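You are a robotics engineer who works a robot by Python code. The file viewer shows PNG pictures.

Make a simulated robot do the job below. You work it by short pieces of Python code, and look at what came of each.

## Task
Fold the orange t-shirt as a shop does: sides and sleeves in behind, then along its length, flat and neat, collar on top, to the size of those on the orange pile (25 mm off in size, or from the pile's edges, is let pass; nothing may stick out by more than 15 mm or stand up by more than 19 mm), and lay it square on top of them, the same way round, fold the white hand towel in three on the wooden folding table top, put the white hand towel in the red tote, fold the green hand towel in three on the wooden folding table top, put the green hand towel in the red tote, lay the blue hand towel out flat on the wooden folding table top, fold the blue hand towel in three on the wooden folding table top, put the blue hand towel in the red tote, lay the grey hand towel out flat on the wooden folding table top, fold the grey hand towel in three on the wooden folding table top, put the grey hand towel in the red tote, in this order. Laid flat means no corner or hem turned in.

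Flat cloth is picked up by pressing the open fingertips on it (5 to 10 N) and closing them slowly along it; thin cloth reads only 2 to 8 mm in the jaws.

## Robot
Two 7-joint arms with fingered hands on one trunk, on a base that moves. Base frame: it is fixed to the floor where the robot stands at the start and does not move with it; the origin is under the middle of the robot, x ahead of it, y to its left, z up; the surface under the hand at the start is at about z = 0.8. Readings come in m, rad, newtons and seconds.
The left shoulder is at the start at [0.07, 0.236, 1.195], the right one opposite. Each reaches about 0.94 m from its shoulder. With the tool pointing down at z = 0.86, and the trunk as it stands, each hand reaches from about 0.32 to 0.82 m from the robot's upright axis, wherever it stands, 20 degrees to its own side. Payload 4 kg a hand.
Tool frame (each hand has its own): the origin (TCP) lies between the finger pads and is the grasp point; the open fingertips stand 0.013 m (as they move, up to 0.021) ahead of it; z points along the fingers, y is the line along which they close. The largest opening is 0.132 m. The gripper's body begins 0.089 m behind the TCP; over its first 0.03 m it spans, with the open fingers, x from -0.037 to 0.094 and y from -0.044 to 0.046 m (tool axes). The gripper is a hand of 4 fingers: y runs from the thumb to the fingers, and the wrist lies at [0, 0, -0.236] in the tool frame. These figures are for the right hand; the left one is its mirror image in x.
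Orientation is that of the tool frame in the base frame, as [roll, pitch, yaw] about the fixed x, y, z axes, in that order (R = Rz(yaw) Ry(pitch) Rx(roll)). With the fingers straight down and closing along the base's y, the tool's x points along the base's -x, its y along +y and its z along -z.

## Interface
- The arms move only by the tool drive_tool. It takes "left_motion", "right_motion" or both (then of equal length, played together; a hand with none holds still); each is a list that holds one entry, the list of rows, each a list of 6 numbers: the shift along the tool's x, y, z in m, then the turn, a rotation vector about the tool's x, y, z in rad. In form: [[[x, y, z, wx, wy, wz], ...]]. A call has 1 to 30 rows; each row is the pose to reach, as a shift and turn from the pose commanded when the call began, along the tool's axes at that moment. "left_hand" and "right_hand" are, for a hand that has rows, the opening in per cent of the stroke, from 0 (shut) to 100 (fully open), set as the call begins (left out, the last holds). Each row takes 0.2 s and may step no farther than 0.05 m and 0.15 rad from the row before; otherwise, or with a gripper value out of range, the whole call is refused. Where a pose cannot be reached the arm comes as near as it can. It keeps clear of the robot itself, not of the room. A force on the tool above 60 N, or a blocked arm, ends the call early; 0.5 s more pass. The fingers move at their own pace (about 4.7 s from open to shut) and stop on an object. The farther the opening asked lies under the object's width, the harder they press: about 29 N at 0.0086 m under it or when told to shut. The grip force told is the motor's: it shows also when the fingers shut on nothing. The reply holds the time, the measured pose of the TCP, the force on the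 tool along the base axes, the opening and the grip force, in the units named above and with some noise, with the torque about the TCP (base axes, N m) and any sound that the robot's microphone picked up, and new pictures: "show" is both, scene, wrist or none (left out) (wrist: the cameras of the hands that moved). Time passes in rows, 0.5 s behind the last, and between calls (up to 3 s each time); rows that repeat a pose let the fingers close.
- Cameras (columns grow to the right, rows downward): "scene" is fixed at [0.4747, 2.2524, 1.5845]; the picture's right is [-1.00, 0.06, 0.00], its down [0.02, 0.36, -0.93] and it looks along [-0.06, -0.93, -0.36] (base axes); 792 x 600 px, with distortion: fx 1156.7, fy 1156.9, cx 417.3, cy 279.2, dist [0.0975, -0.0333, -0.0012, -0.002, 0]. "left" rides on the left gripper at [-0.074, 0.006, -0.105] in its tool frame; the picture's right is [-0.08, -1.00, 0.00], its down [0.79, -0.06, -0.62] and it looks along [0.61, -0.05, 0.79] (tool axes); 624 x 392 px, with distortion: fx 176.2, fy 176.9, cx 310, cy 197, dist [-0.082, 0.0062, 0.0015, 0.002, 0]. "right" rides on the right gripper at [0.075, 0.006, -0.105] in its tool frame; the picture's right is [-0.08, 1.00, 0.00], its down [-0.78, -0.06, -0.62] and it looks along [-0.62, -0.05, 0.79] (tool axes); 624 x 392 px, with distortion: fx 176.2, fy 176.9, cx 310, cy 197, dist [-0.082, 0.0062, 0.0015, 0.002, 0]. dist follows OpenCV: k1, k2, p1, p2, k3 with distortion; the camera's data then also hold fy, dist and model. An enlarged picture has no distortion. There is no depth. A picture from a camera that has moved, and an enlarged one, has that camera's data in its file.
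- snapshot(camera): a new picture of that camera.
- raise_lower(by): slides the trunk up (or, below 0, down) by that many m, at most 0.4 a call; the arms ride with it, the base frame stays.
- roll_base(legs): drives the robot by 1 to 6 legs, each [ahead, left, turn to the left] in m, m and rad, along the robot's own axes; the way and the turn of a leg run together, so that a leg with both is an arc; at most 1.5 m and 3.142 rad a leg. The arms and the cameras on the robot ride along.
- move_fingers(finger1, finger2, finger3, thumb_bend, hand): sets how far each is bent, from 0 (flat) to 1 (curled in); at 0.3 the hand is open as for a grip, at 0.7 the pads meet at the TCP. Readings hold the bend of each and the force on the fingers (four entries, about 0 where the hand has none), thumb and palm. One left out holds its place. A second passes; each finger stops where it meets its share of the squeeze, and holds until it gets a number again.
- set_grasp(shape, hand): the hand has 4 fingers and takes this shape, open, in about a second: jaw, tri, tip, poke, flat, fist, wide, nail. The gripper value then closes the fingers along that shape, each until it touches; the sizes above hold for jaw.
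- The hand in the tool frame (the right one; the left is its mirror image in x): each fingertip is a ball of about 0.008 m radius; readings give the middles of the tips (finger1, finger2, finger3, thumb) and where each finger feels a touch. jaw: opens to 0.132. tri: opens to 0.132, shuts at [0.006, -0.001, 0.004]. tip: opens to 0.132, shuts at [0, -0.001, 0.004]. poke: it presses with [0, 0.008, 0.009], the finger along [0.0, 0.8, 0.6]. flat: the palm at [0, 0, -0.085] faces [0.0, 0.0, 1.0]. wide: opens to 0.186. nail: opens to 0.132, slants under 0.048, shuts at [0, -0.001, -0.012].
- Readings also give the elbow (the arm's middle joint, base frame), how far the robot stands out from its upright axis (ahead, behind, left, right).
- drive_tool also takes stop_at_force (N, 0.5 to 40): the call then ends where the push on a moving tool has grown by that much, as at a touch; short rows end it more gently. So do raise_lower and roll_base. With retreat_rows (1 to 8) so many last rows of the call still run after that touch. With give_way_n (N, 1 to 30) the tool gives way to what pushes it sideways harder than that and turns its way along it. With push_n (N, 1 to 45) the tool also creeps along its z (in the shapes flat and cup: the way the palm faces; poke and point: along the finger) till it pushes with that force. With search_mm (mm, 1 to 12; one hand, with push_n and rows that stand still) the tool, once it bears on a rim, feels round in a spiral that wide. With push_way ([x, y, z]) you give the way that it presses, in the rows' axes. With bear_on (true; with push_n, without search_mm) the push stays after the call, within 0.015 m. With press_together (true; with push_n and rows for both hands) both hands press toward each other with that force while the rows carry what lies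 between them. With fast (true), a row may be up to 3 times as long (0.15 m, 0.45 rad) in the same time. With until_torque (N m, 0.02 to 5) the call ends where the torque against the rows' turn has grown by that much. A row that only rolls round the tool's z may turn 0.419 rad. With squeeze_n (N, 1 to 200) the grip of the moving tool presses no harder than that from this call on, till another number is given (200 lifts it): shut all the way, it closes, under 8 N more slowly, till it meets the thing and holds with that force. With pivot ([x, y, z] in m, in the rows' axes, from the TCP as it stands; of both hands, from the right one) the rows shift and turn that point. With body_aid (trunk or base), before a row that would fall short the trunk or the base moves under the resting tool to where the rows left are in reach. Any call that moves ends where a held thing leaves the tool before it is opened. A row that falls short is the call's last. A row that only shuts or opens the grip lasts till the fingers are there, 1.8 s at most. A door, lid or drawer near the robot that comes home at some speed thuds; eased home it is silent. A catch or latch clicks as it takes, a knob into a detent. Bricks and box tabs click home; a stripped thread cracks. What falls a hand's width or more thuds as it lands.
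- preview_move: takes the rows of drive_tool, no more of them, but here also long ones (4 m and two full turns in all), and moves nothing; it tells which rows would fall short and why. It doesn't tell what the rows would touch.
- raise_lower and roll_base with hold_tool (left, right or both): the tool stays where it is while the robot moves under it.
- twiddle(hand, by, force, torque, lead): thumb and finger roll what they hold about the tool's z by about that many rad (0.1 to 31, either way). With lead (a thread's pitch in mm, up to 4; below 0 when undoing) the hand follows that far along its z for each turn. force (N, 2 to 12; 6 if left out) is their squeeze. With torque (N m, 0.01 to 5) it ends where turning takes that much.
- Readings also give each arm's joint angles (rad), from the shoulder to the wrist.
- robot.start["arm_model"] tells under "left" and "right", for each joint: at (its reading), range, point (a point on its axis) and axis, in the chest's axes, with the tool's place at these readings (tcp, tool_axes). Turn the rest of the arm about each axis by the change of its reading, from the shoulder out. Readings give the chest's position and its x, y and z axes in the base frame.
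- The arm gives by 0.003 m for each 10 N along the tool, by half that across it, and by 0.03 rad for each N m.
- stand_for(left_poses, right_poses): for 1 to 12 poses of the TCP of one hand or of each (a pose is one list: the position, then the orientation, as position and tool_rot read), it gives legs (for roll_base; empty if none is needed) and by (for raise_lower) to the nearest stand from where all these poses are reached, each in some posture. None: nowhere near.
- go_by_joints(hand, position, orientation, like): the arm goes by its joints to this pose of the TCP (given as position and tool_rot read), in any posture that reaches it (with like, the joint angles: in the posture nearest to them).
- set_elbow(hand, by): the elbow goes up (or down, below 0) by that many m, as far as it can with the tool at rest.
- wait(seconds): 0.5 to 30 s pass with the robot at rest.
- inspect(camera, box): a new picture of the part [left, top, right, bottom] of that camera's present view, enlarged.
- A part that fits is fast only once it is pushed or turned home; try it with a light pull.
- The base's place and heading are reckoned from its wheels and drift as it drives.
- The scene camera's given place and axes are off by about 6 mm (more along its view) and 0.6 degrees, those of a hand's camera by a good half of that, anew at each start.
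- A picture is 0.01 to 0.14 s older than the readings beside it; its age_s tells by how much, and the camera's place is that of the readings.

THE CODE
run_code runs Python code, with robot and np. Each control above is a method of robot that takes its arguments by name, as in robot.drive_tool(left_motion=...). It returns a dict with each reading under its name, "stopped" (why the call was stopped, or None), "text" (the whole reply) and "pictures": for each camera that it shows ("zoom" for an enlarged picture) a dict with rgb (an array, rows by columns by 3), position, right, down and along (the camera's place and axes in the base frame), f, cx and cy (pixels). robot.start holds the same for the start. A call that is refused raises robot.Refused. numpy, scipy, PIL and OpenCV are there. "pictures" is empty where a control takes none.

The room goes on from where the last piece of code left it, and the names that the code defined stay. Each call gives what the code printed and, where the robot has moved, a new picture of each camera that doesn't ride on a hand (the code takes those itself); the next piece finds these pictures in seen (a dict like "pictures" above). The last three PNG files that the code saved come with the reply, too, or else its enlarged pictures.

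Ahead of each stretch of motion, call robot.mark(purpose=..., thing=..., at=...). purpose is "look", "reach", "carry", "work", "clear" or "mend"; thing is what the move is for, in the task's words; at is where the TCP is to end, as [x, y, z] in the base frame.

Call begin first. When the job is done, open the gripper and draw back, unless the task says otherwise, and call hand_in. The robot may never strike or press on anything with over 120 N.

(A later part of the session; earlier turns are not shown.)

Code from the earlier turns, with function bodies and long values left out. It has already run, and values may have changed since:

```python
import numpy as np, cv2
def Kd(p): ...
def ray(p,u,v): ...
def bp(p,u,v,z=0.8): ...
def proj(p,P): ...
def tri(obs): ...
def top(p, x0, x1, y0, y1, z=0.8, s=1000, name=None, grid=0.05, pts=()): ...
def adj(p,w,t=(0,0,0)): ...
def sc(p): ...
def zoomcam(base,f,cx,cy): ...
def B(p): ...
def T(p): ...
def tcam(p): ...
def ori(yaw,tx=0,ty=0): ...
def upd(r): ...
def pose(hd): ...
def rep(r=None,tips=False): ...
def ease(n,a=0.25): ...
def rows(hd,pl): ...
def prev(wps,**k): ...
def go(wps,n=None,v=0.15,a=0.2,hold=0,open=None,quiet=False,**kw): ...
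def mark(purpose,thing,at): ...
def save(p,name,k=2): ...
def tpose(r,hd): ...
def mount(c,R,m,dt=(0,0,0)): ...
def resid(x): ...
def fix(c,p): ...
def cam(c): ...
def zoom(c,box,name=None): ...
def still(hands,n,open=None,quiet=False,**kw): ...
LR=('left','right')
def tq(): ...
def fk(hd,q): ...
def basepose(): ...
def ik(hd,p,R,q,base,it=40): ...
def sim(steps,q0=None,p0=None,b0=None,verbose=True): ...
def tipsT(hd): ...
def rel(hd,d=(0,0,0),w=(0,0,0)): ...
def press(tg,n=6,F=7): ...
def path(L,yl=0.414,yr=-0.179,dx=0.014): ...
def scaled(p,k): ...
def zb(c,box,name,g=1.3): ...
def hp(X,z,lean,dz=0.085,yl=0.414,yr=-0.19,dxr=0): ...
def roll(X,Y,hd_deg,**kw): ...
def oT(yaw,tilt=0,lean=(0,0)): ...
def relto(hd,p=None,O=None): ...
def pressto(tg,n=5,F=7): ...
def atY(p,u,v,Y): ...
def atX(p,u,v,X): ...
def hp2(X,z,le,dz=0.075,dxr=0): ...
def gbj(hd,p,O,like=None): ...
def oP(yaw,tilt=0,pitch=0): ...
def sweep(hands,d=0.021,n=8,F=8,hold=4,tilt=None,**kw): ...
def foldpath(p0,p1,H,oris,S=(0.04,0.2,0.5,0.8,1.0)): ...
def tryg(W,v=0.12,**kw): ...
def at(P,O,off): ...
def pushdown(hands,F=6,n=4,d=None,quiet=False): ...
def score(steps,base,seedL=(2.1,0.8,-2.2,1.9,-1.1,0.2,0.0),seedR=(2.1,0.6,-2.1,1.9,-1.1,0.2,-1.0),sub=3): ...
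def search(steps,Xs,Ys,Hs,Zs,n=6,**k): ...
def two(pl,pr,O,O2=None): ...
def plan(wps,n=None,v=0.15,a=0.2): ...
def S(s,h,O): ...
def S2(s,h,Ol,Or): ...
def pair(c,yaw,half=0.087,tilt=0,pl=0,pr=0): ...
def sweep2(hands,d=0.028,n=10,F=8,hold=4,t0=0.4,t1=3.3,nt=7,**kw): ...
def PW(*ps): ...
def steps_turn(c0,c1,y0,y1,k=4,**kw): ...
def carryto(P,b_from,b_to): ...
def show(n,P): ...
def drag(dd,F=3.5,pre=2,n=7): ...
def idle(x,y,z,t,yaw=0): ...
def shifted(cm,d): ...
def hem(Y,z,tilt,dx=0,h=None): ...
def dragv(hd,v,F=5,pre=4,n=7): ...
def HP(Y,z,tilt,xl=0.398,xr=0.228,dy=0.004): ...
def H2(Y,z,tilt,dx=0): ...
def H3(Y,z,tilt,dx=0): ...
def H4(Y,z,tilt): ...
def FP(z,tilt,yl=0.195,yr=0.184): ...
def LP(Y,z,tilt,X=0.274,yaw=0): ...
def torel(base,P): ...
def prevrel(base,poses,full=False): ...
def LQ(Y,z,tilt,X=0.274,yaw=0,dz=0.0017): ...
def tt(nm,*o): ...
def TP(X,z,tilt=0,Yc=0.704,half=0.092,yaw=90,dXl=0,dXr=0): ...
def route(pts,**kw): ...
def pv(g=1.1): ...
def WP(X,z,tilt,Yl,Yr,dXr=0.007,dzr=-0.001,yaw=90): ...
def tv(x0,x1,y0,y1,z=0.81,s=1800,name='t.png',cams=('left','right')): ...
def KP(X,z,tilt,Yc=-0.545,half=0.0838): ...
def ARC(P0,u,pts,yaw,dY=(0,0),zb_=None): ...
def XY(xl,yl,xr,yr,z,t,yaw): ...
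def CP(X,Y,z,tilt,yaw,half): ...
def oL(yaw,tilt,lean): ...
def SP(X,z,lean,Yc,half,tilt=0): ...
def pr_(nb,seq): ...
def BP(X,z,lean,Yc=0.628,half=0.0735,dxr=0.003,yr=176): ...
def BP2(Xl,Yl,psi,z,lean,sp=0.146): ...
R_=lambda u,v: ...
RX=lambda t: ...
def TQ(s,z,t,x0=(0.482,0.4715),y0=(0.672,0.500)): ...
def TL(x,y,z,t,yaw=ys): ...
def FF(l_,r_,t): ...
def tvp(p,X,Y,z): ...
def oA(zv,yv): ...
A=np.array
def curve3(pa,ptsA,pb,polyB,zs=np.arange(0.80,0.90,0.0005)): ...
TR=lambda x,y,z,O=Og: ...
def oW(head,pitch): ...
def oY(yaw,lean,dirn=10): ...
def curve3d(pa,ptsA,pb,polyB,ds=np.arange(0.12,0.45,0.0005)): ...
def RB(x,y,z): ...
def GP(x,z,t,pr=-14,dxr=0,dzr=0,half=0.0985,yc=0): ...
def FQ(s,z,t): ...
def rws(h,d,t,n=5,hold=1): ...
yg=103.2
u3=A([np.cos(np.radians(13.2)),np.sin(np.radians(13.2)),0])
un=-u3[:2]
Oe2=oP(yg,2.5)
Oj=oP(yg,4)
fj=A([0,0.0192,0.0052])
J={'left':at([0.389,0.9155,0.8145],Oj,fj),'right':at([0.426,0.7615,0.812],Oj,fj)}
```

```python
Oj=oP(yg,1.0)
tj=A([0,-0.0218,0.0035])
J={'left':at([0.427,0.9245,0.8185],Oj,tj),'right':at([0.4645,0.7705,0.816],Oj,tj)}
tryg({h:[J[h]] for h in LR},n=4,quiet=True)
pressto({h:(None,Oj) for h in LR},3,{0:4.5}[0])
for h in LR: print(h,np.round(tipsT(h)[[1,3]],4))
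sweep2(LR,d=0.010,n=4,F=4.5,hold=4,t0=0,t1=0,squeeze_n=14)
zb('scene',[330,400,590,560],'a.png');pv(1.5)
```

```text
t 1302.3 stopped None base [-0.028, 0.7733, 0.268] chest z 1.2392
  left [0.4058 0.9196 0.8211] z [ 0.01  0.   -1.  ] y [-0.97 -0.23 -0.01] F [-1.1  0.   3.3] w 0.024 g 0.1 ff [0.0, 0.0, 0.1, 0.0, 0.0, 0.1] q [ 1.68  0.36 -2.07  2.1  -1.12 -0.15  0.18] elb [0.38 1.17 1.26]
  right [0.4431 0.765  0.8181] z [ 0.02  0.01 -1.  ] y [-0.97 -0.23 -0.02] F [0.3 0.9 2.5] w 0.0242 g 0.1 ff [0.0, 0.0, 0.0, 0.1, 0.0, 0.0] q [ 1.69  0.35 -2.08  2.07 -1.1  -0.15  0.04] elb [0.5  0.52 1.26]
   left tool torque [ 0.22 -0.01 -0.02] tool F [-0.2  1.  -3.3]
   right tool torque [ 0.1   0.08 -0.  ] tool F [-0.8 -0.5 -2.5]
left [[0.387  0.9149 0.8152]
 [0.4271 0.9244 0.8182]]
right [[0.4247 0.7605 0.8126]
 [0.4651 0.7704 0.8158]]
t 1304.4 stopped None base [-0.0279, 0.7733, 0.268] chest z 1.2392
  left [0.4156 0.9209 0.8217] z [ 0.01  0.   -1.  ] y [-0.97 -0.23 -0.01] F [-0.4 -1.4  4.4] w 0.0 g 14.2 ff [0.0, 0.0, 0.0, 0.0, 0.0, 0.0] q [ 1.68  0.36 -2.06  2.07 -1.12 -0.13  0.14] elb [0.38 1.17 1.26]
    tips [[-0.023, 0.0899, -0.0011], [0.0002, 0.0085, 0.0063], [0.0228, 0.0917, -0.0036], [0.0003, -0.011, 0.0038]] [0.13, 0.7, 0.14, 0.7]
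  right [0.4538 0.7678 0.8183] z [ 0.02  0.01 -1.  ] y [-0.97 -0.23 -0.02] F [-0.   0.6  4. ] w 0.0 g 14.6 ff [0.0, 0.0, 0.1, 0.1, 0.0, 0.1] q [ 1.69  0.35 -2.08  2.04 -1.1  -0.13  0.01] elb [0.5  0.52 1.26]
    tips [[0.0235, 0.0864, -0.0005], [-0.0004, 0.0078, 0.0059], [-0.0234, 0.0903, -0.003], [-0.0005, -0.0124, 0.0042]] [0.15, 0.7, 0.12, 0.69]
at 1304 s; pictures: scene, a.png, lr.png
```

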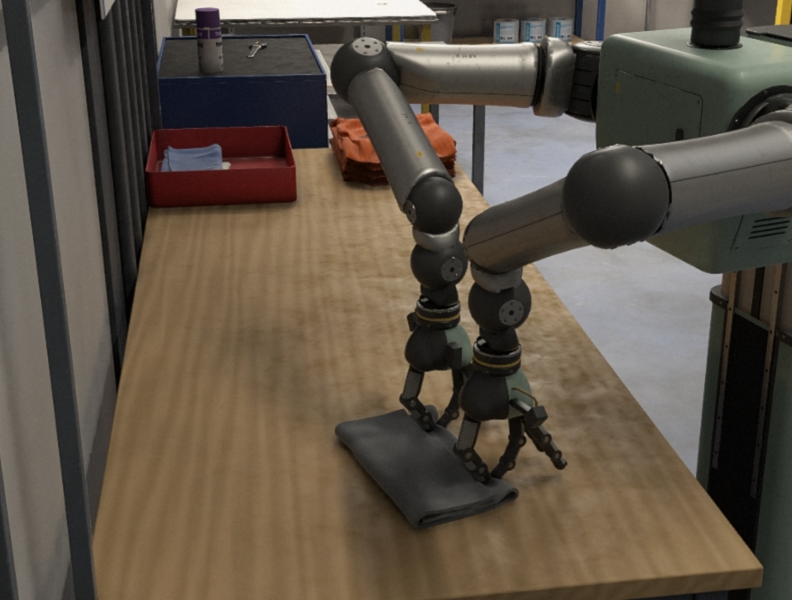

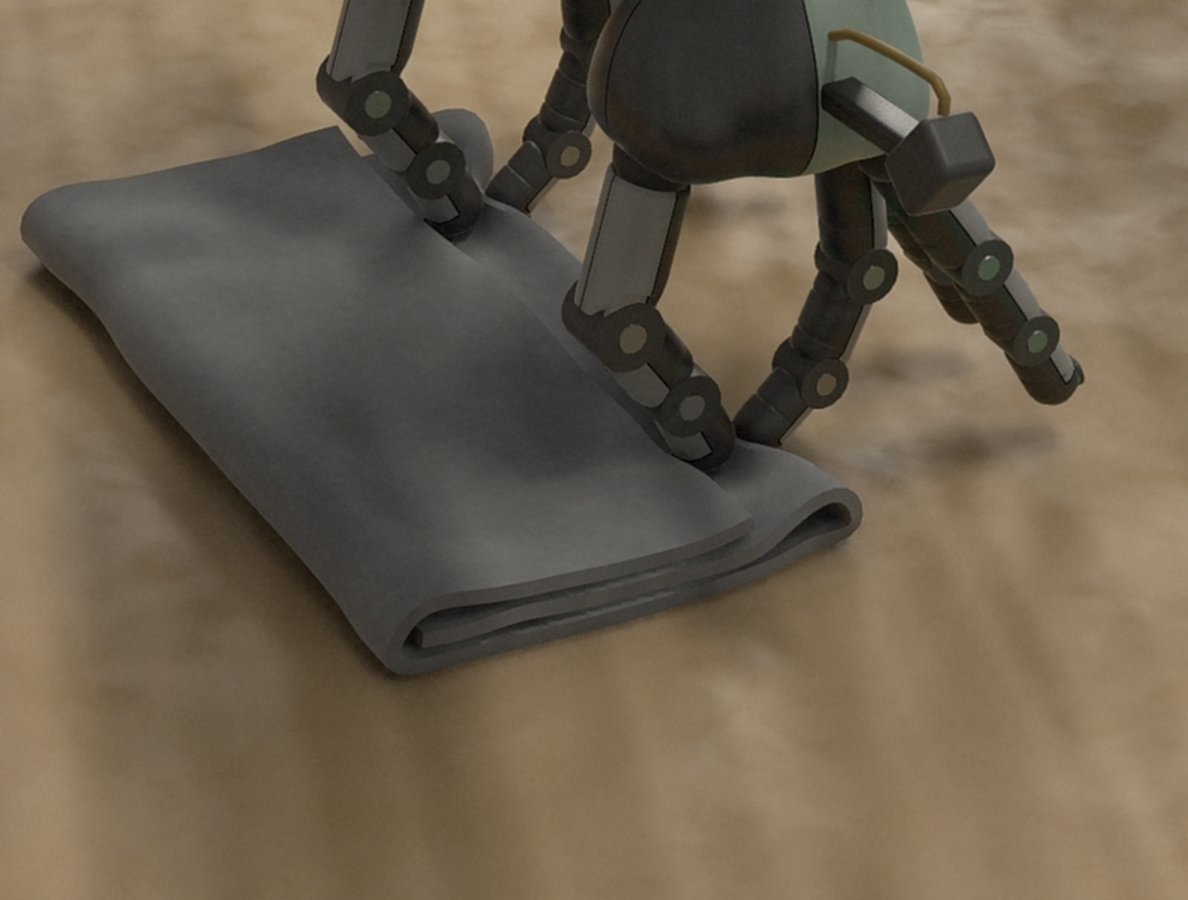

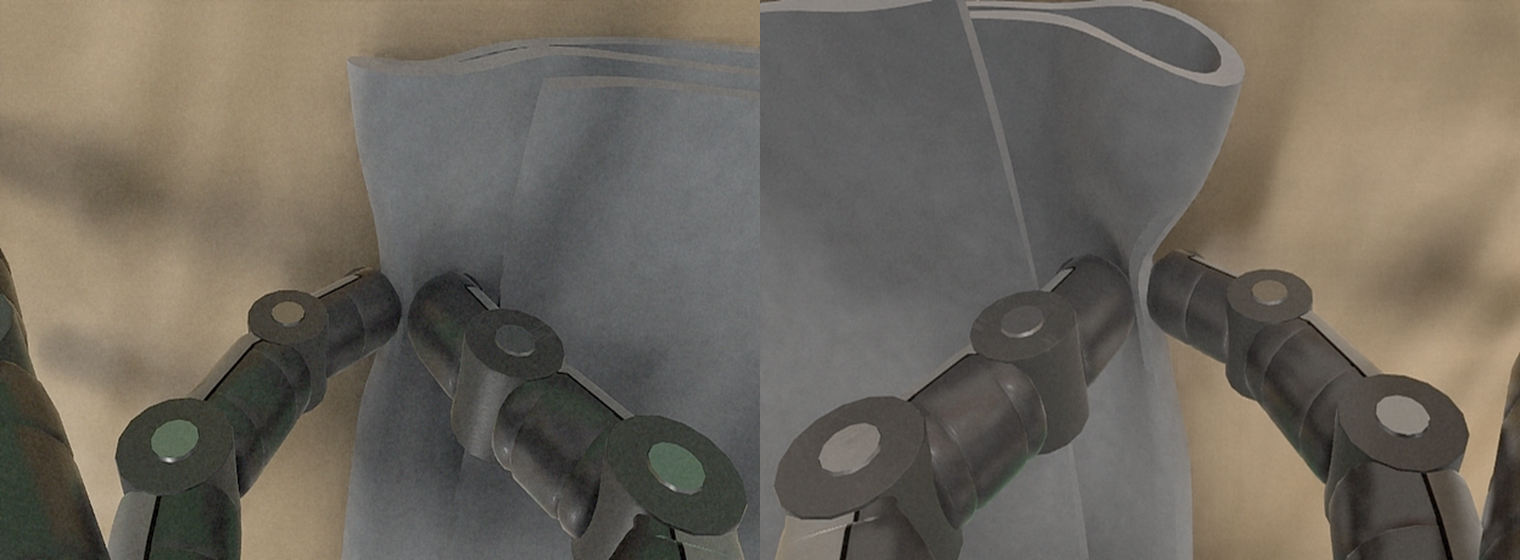

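```python
Oj=oP(yg,8.0);fj=A([0,0.0285,0.0052])
J={'left':at([0.386,0.9147,0.8115],Oj,fj),'right':at([0.425,0.7608,0.809],Oj,fj)}
still(LR,2,open=32,quiet=True,squeeze_n=200)
tryg({h:[(pose(h)[0]+[0,0,0.018],oP(yg,3)),(J[h][0]+[0,0,0.026],Oj)] for h in LR},n=6,quiet=True);rep(tips=True)
for h in LR: print(h,np.round(tipsT(h),4))
zb('scene',[330,400,590,560],'a.png');tv(0.34,0.66,0.68,1.04,z=0.814,s=2200)
```

```text
t 1308.1 stopped None base [-0.028, 0.7733, 0.268] chest z 1.2392
  left [0.4124 0.9213 0.8465] z [ 0.14  0.03 -0.99] y [-0.96 -0.23 -0.14] F [-0.5 -0.5  2. ] w 0.042 g 0.0 ff [0.0, 0.0, 0.0, 0.0, 0.1, 0.0] q [ 1.74  0.34 -2.05  2.2  -1.18 -0.25  0.29] elb [0.38 1.16 1.28]
    tips [[-0.0231, 0.1019, -0.0123], [-0.0003, 0.0292, 0.0044], [0.0224, 0.1034, -0.0118], [0.0003, -0.0318, 0.0039]] [0.02, 0.57, 0.01, 0.58]
  right [0.4511 0.7671 0.8436] z [ 0.13  0.03 -0.99] y [-0.96 -0.23 -0.13] F [-0.1  0.4  0.3] w 0.0416 g 0.1 ff [0.1, 0.2, 0.0, 0.0, 0.0, 0.1] q [ 1.74  0.36 -2.06  2.17 -1.14 -0.24  0.13] elb [0.49 0.52 1.28]
    tips [[0.0232, 0.0974, -0.0068], [0.0002, 0.0304, 0.0052], [-0.0224, 0.1037, -0.0121], [0.0, -0.0301, 0.0042]] [0.06, 0.57, 0.0, 0.58]
left [[0.3073 0.9203 0.8443]
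 [0.3848 0.9152 0.838 ]
 [0.3163 0.8757 0.8435]
 [0.4437 0.9284 0.8471]]
right [[0.3617 0.7221 0.8372]
 [0.4225 0.7602 0.8344]
 [0.3443 0.7648 0.8417]
 [0.4807 0.7742 0.8435]]
at 1308 s; pictures: scene, a.png, t.png
```

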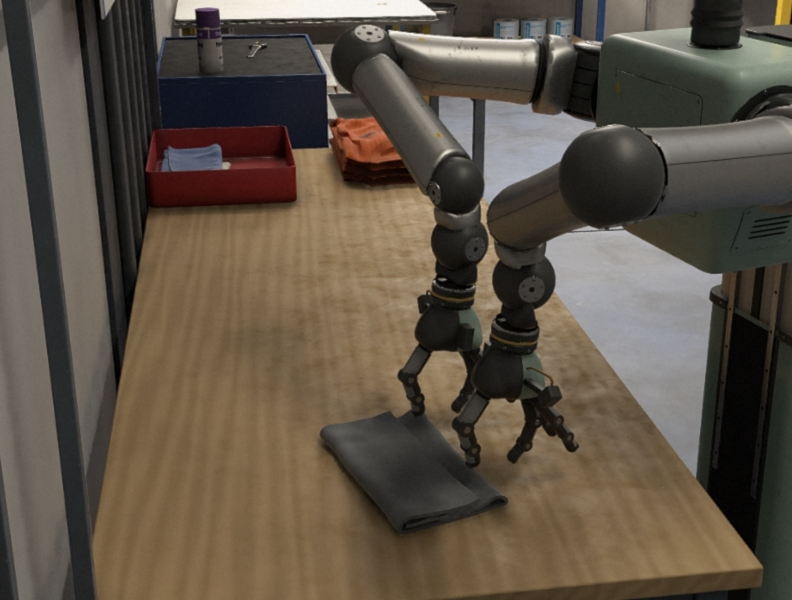

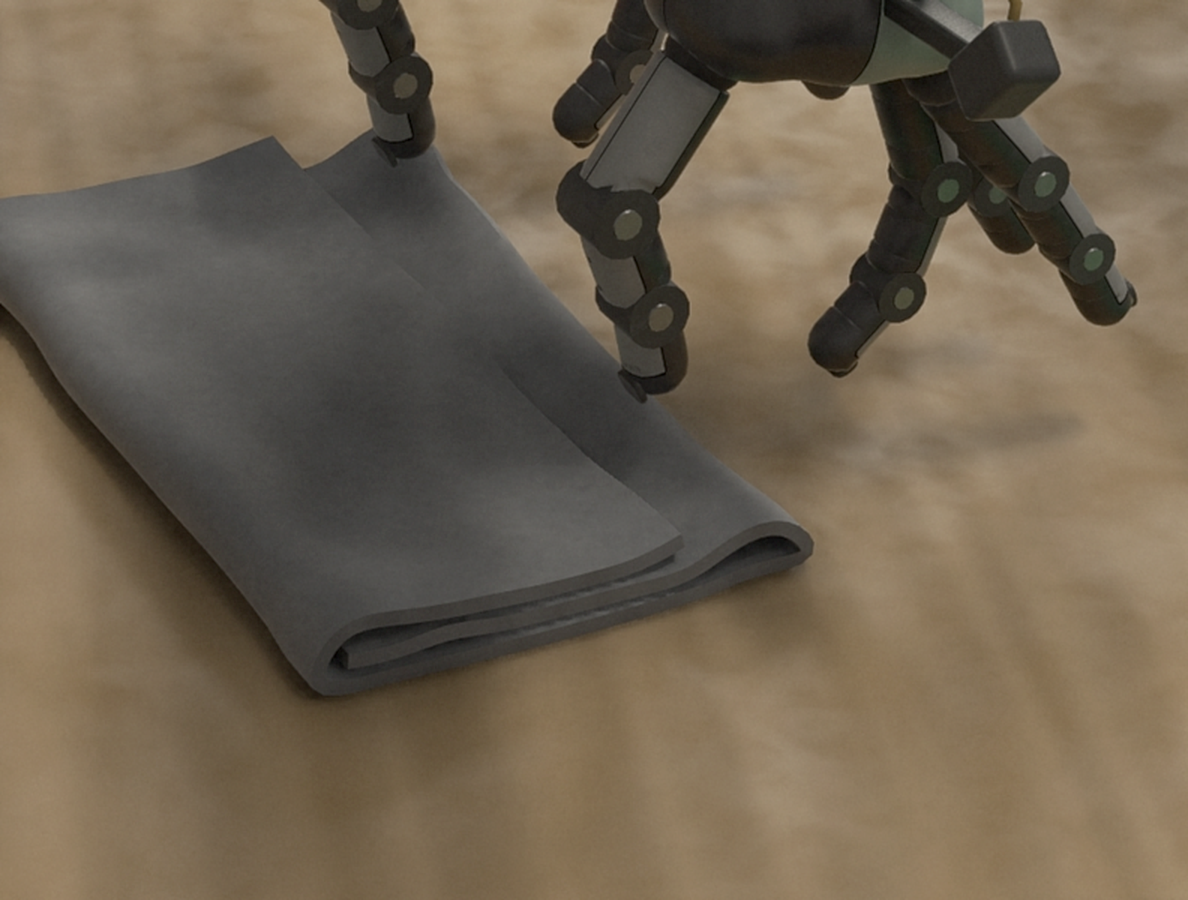

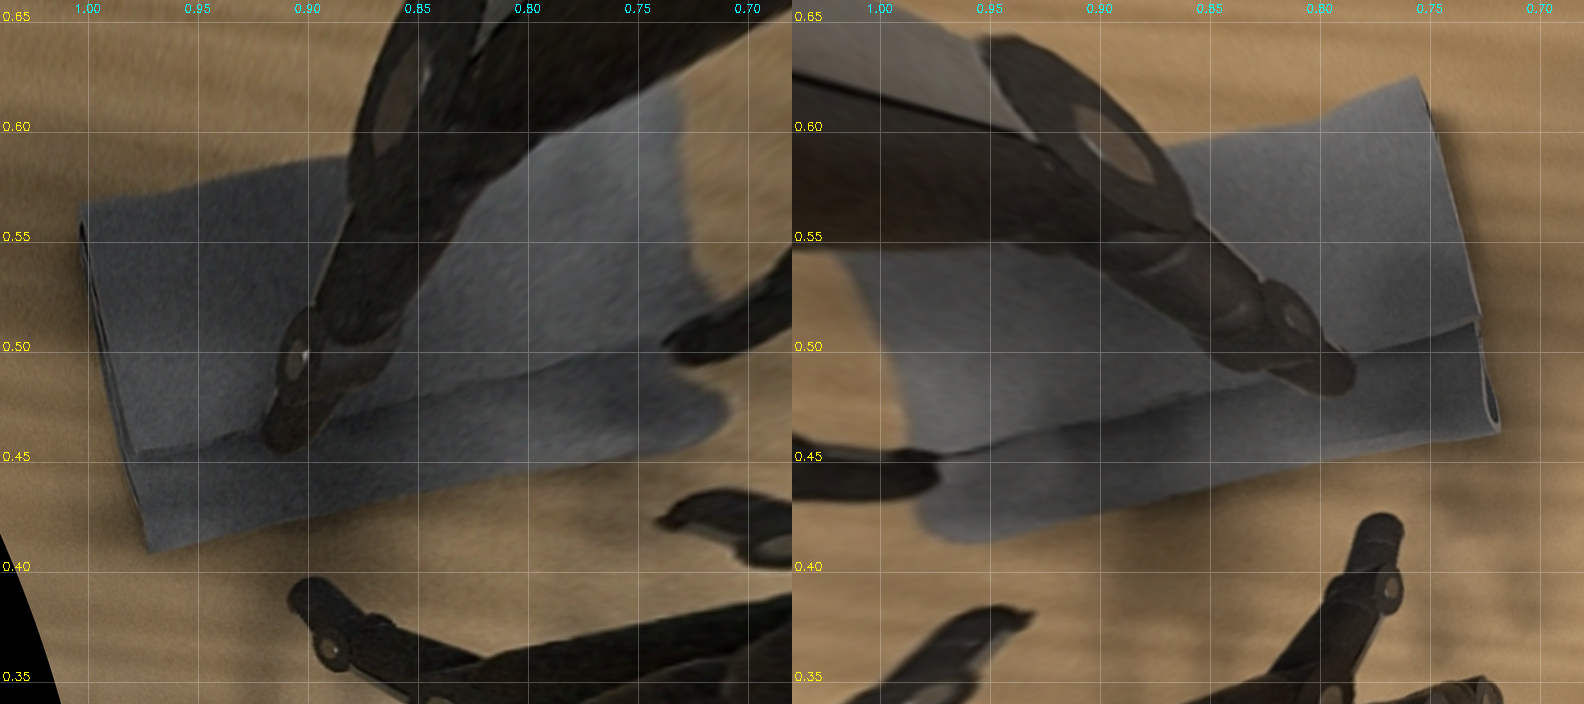

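```python
fj=A([0,0.0298,0.0048])
J={'left':at([0.409,0.9205,0.8125],Oj,fj),'right':at([0.445,0.7655,0.810],Oj,fj)}
tryg({h:[(J[h][0]+[-0.004,0,0.016],Oj),J[h]] for h in LR},n=4,quiet=True)
pressto({h:(None,Oj) for h in LR},4,7)
for h in LR: print(h,np.round(tipsT(h)[[1,3]],4))
sweep2(LR,d=0.017,n=7,F=6,hold=4,t0=0,t1=0.3,squeeze_n=14)
zb('scene',[310,400,570,560],'a.png');pv(1.5)
```

```text
t 1311.0 stopped None base [-0.028, 0.7733, 0.268] chest z 1.2392
  left [0.4371 0.9269 0.8195] z [ 0.14  0.03 -0.99] y [-0.96 -0.23 -0.14] F [-1.5 -0.8  4.9] w 0.044 g 0.0 ff [0.0, 1.3, 0.0, 0.0, 0.0, 0.0] q [ 1.68  0.34 -2.08  2.08 -1.13 -0.27  0.17] elb [0.38 1.17 1.26]
  right [0.4738 0.7718 0.8168] z [ 0.14  0.04 -0.99] y [-0.96 -0.23 -0.14] F [-1.6  0.2  5. ] w 0.0429 g 0.0 ff [0.1, 2.7, 0.0, 0.0, 0.1, 0.0] q [ 1.68  0.35 -2.09  2.06 -1.1  -0.27  0.02] elb [0.5  0.52 1.26]
   left tool torque [ 0.2  -0.05 -0.  ] tool F [ 0.4  0.9 -5.1]
   right tool torque [0.01 0.1  0.05] tool F [-0.6  0.7 -5.2]
left [[0.4095 0.9207 0.8111]
 [0.4676 0.9339 0.8206]]
right [[0.4465 0.7655 0.808 ]
 [0.5036 0.7785 0.8176]]
t 1313.7 stopped None base [-0.0279, 0.7734, 0.268] chest z 1.2392
  left [0.4546 0.93   0.8214] z [ 0.14  0.03 -0.99] y [-0.96 -0.23 -0.14] F [ 0.  -0.6  6.1] w 0.0068 g 14.0 ff [0.0, 0.0, 0.2, 0.0, 0.0, 0.1] q [ 1.68  0.35 -2.07  2.04 -1.12 -0.25  0.12] elb [0.38 1.17 1.26]
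    tips [[-0.0238, 0.089, -0.0016], [0.0, 0.0085, 0.0044], [0.023, 0.089, -0.0018], [0.0, -0.0117, 0.0028]] [0.15, 0.71, 0.15, 0.68]
  right [0.4915 0.7768 0.8176] z [ 0.14  0.04 -0.99] y [-0.96 -0.22 -0.15] F [1.  1.4 6.5] w 0.0086 g 14.5 ff [0.5, 0.0, 0.1, 0.1, 0.0, 0.1] q [ 1.68  0.35 -2.08  2.   -1.09 -0.25 -0.02] elb [0.5  0.52 1.26]
    tips [[0.0235, 0.0888, -0.001], [0.001, 0.011, 0.005], [-0.0235, 0.0911, -0.0024], [-0.0003, -0.0126, 0.0031]] [0.17, 0.69, 0.14, 0.67]
at 1314 s; pictures: scene, a.png, lr.png
```

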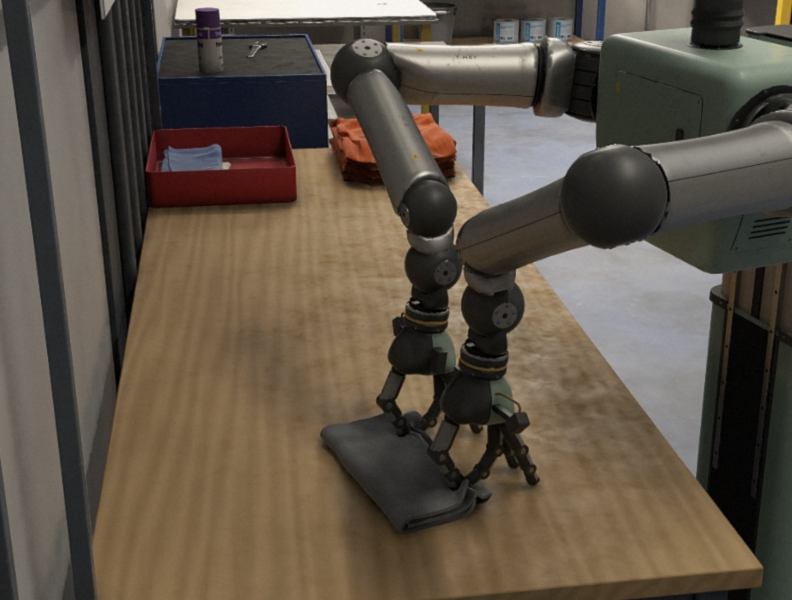

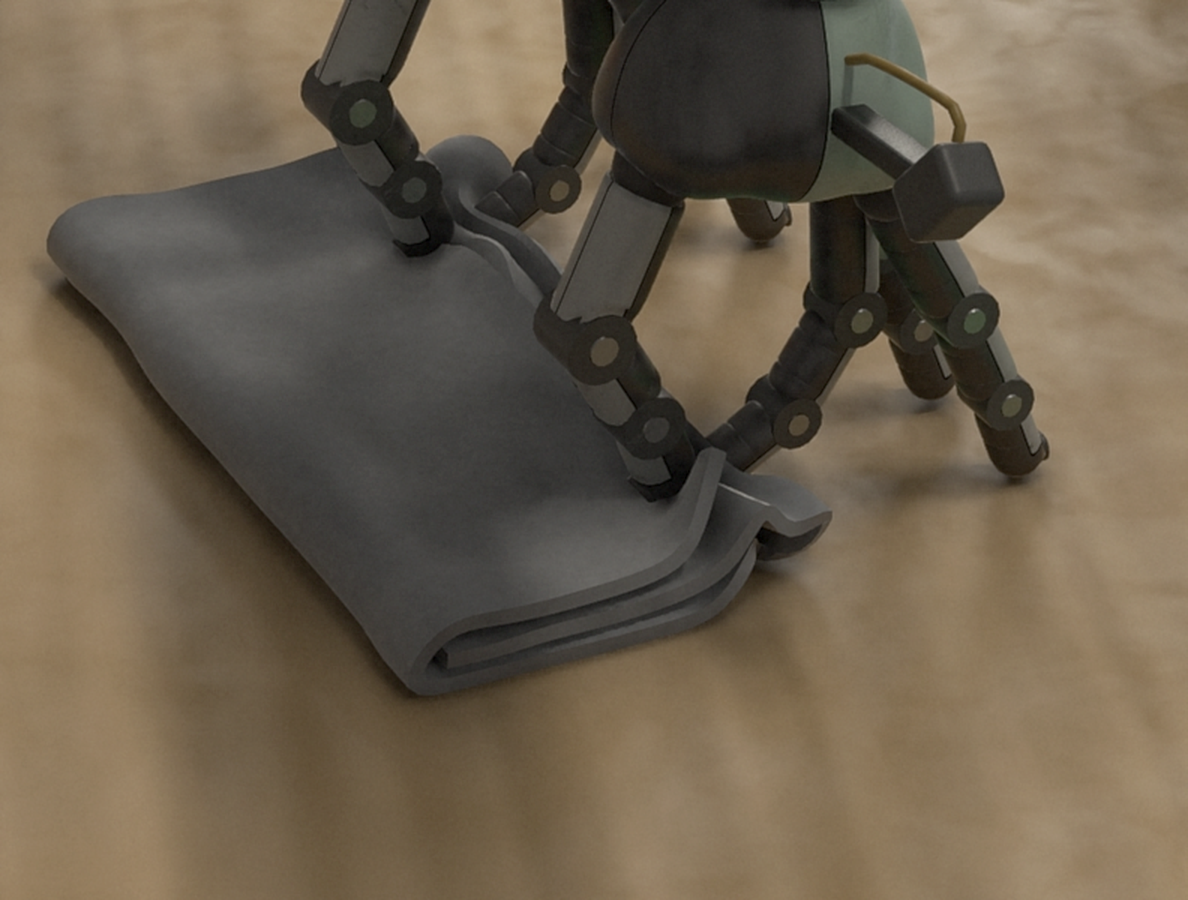

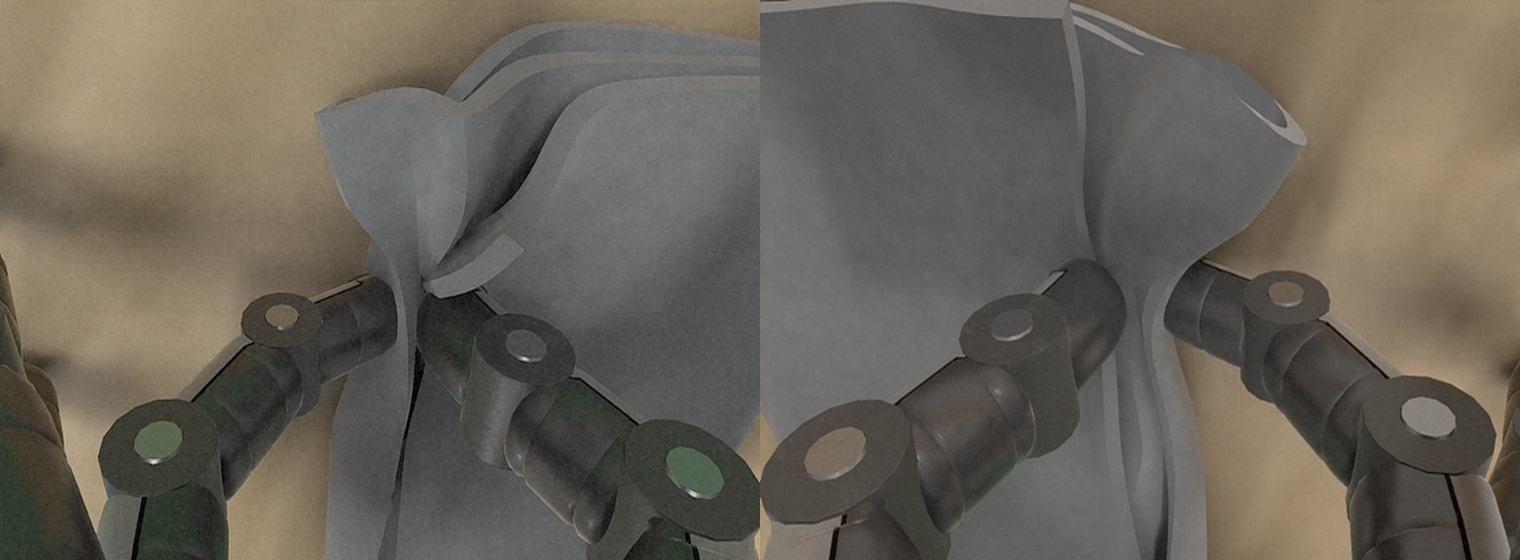

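```python
P0={h:pose(h)[0].copy() for h in LR}
arc=ARC(P0,u3[:2],[(0.008,0.855,6),(0.035,0.897,3),(0.075,0.925,0),(0.115,0.932,0)],yg)
tryg(PW(*arc),v=0.10,hold=2)
zb('scene',[260,360,560,560],'a.png');pv(1.5)
```

```text
t 1316.4 stopped None base [-0.028, 0.7733, 0.268] chest z 1.2382
  left [0.5666 0.9566 0.9299] z [ 0. -0. -1.] y [-0.97 -0.23 -0.  ] F [-1.1 -0.9  1.5] w 0.0062 g 14.2 ff [0.0, 0.0, 0.0, 0.1, 0.0, 0.0] q [ 1.87  0.33 -1.99  1.62 -1.23  0.26 -0.24] elb [0.37 1.16 1.32]
  right [0.6028 0.8026 0.9279] z [-0. -0. -1.] y [-0.97 -0.23  0.  ] F [-0.2  1.2  0.5] w 0.007 g 14.1 ff [0.0, 0.0, 0.1, 0.0, 0.0, 0.1] q [ 1.86  0.26 -2.    1.55 -1.23  0.29 -0.35] elb [0.49 0.55 1.32]
at 1319 s; pictures: scene, a.png, lr.png
```

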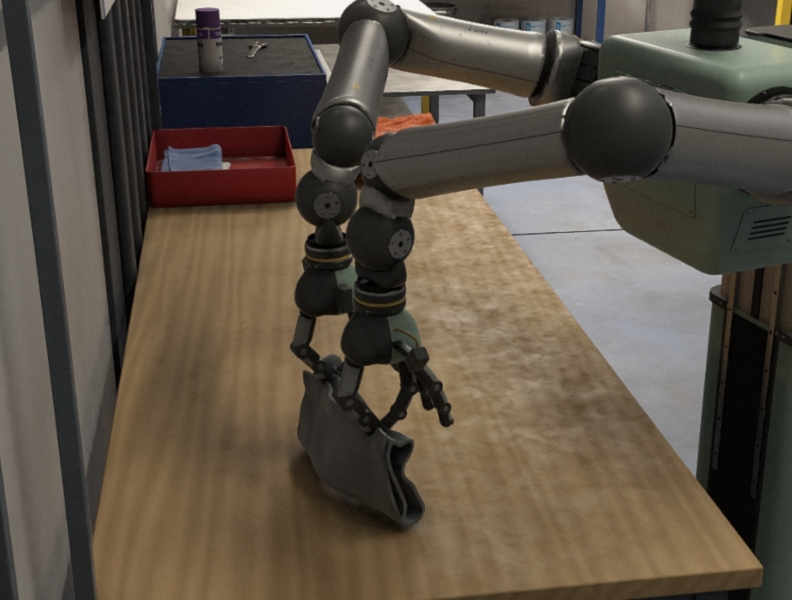

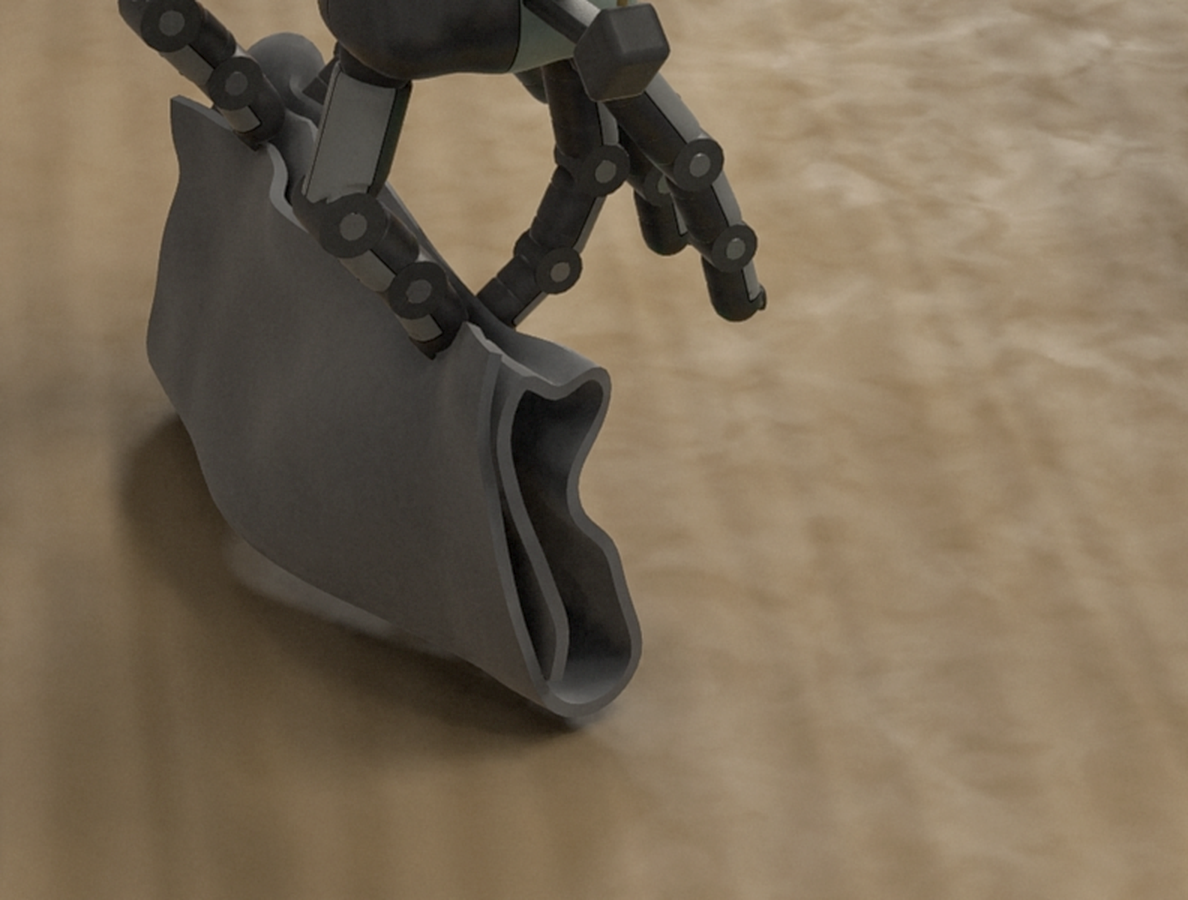

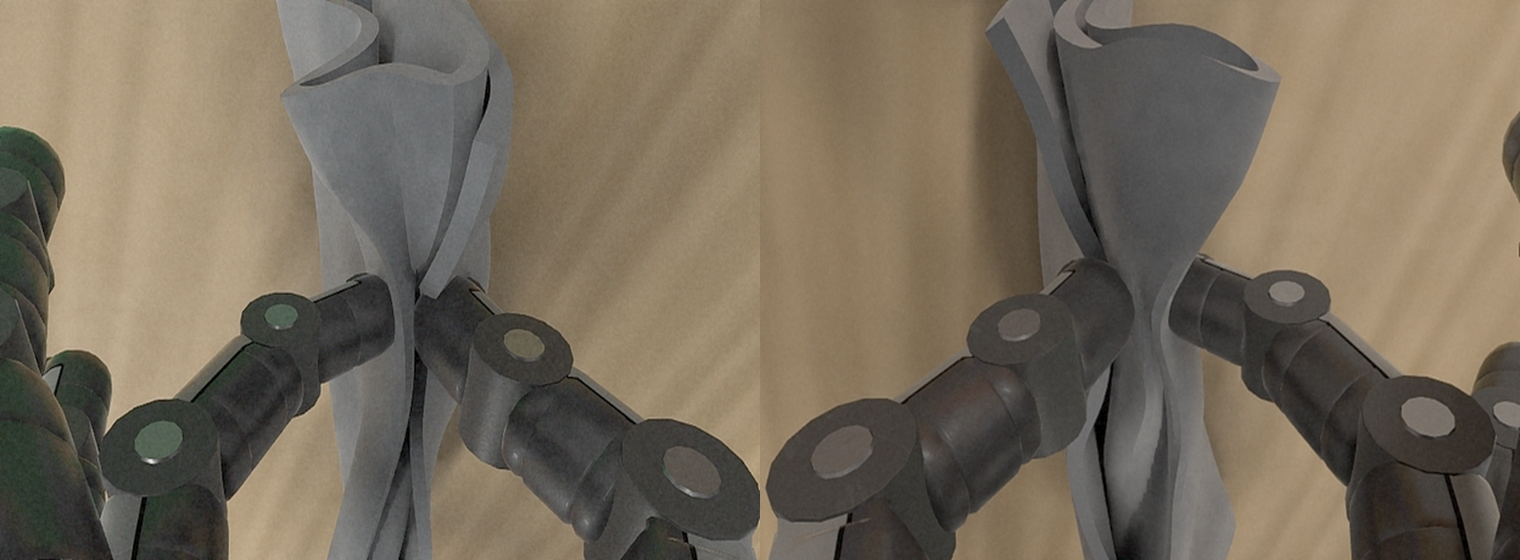

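```python
v3=A([-u3[1],u3[0],0])
W={'left':[(pose('left')[0]+v3*0.003+[0,0,0.016]-u3*0.02,oP(yg,0))],'right':[(pose('right')[0]-v3*0.003+[0,0,0.016]-u3*0.02,oP(yg,0))]}
tryg(W,n=4,hold=4,open=0,squeeze_n=1)
zb('scene',[260,360,560,560],'a.png');pv(1.5)
```

```text
t 1320.6 stopped None base [-0.028, 0.7733, 0.268] chest z 1.2382
  left [0.5464 0.9548 0.946 ] z [-0.01 -0.   -1.  ] y [-0.97 -0.23  0.01] F [-0.8 -1.2  1.4] w 0.0046 g 0.7 ff [0.0, 0.0, 0.0, 0.0, 0.0, 0.0] q [ 1.9   0.36 -1.96  1.7  -1.26  0.27 -0.19] elb [0.37 1.17 1.34]
  right [0.5846 0.7955 0.9436] z [-0. -0. -1.] y [-0.97 -0.23  0.  ] F [-0.1  1.5  0.2] w 0.0057 g 1.1 ff [0.0, 0.1, 0.1, 0.0, 0.1, 0.0] q [ 1.89  0.31 -1.97  1.64 -1.25  0.28 -0.3 ] elb [0.48 0.54 1.33]
at 1321 s; pictures: scene, a.png, lr.png
```

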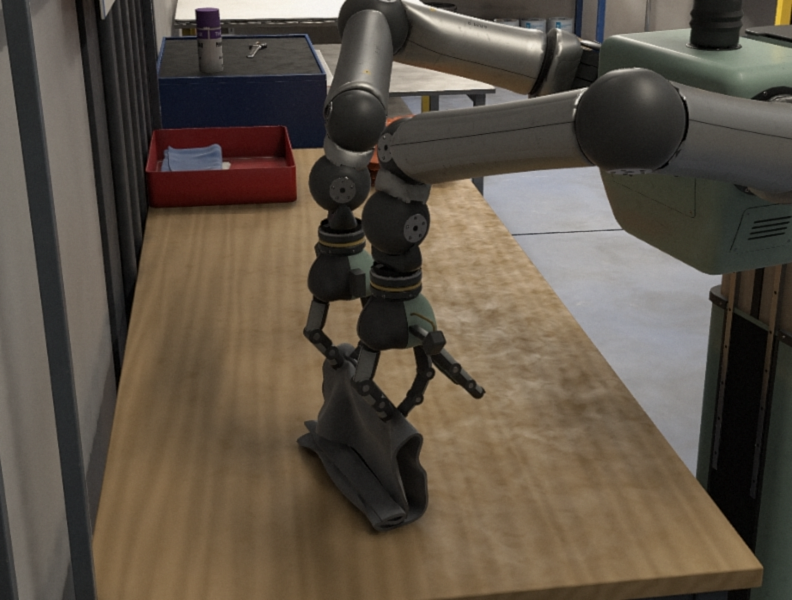

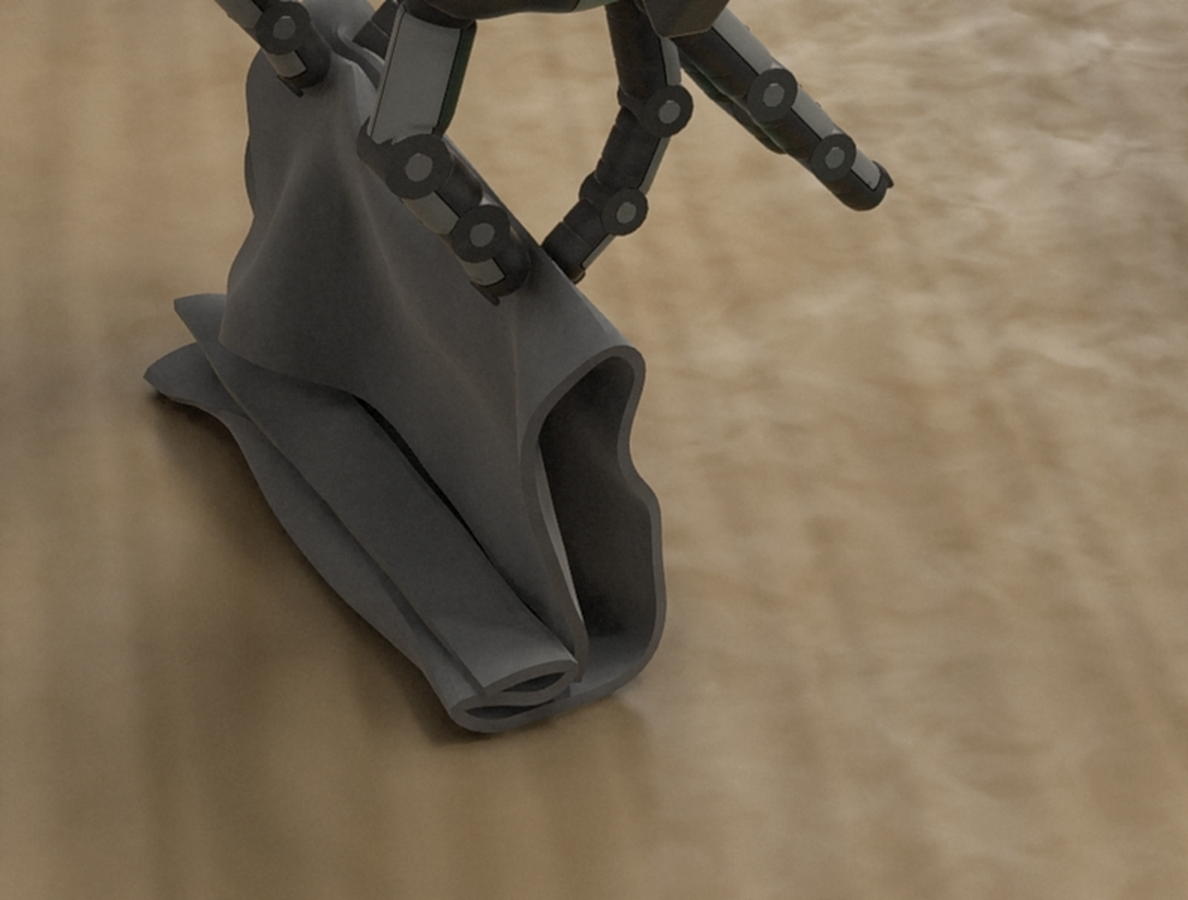

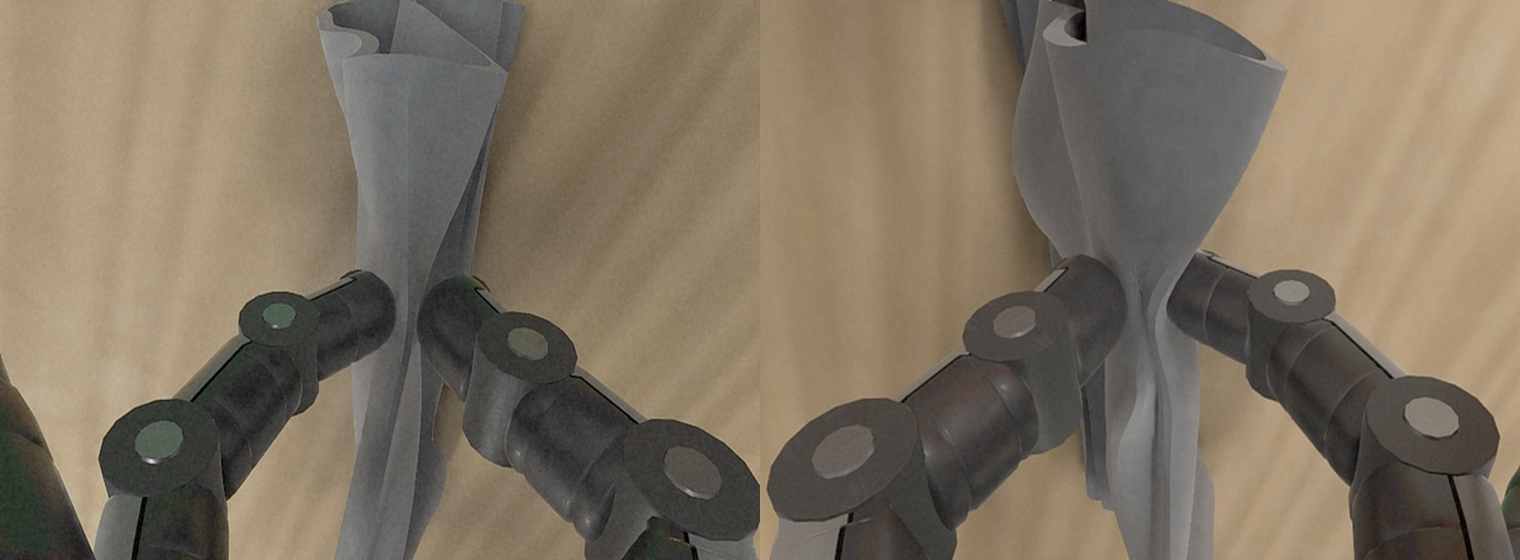

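```python
still(LR,1,open=0,quiet=True,squeeze_n=14)
P0={h:pose(h)[0].copy() for h in LR}
arc=ARC(P0,u3[:2],[(0.03,1.00,0),(0.075,1.06,0),(0.105,1.085,0)],yg)
mark('mend','grey hand towel',[0.41,0.84,0.83])
tryg(PW(*arc),v=0.14)
zb('scene',[200,250,560,560],'a.png')
```

```text
t 1323.7 stopped None base [-0.028, 0.7733, 0.268] chest z 1.2381
  left [0.6485 0.9781 1.0861] z [-0. -0. -1.] y [-0.97 -0.23  0.  ] F [-0.7 -2.   1.7] w 0.0031 g 13.8 ff [0.0, 0.0, 0.0, 0.0, 0.0, 0.0] q [ 2.1   0.12 -2.1   1.1  -1.42  0.67 -0.62] elb [0.37 1.09 1.4 ]
  right [0.6869 0.8193 1.0845] z [ 0. -0. -1.] y [-0.97 -0.23 -0.  ] F [-0.4  2.3  0.3] w 0.0062 g 14.0 ff [0.0, 0.0, 0.0, 0.0, 0.0, 0.0] q [ 2.13 -0.   -2.24  1.03 -1.31  0.8  -0.68] elb [0.45 0.63 1.41]
at 1324 s; pictures: scene, a.png
```

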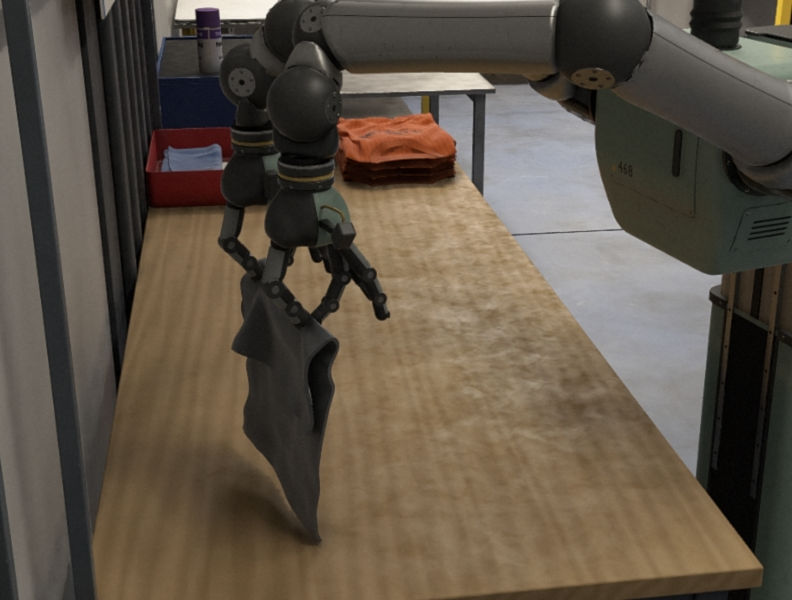

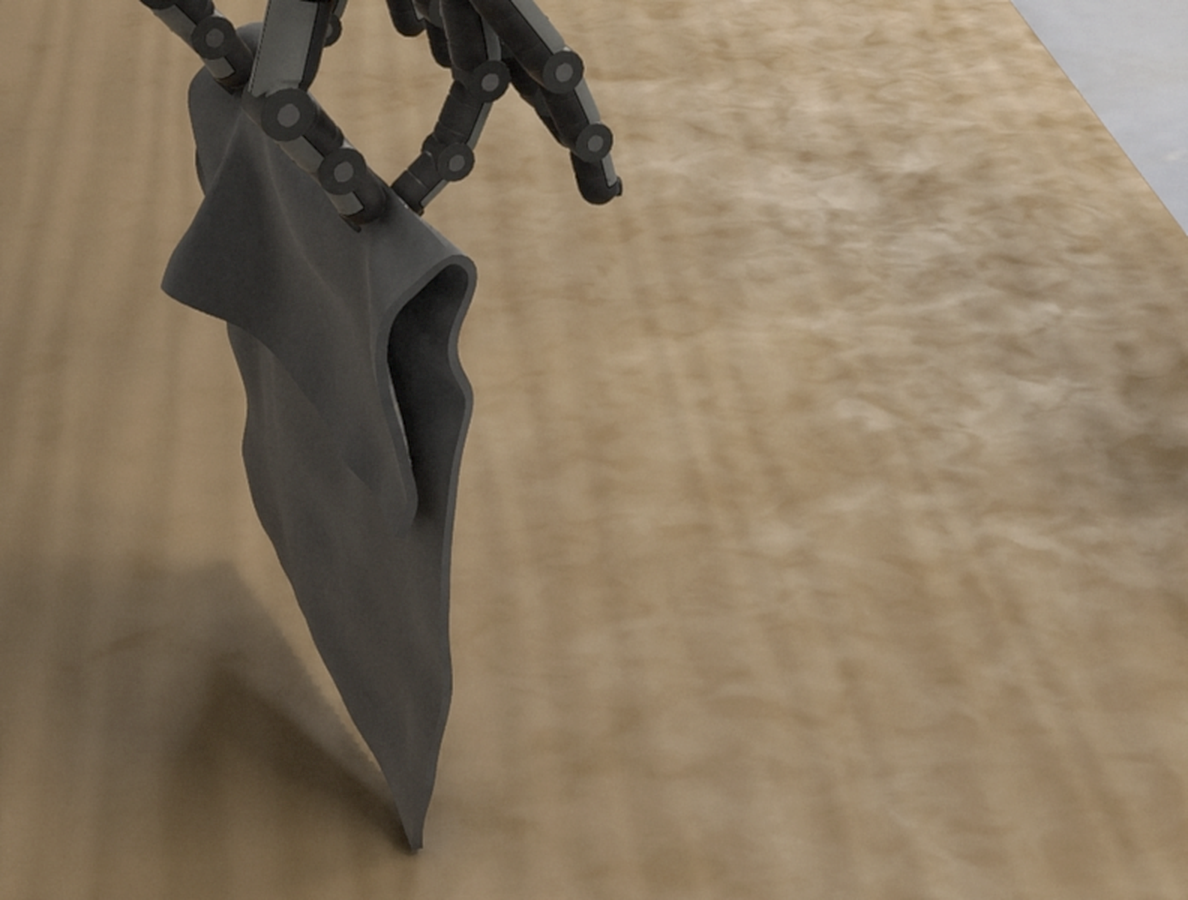

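```python
P0={h:pose(h)[0].copy() for h in LR}
arc=ARC(P0,un,[(0.03,1.066,0),(0.085,1.017,0),(0.155,0.948,-1),(0.22,0.885,-3),(0.265,0.842,-4),(0.278,0.828,-4)],yg)
tryg(PW(*arc),v=0.15)
zb('scene',[235,390,560,570],'a.png');tv(0.32,0.74,0.66,1.08,z=0.814,s=1800)
```

```text
t 1330.8 stopped None base [-0.028, 0.7733, 0.268] chest z 1.2375
  left [0.3781 0.9166 0.8265] z [-0.07 -0.01 -1.  ] y [-0.97 -0.23  0.07] F [-0.4 -1.2  2.2] w 0.0029 g 13.5 ff [0.1, 0.0, 0.0, 0.0, 0.1, 0.0] q [ 1.73  0.34 -2.11  2.15 -1.07 -0.06  0.21] elb [0.38 1.17 1.28]
  right [0.4155 0.7558 0.8257] z [-0.07 -0.01 -1.  ] y [-0.97 -0.23  0.07] F [-0.5  1.5  0.3] w 0.0062 g 14.6 ff [0.1, 0.0, 0.0, 0.0, 0.1, 0.1] q [ 1.75  0.34 -2.13  2.12 -1.05 -0.04  0.07] elb [0.49 0.52 1.28]
at 1331 s; pictures: scene, a.png, t.png
```

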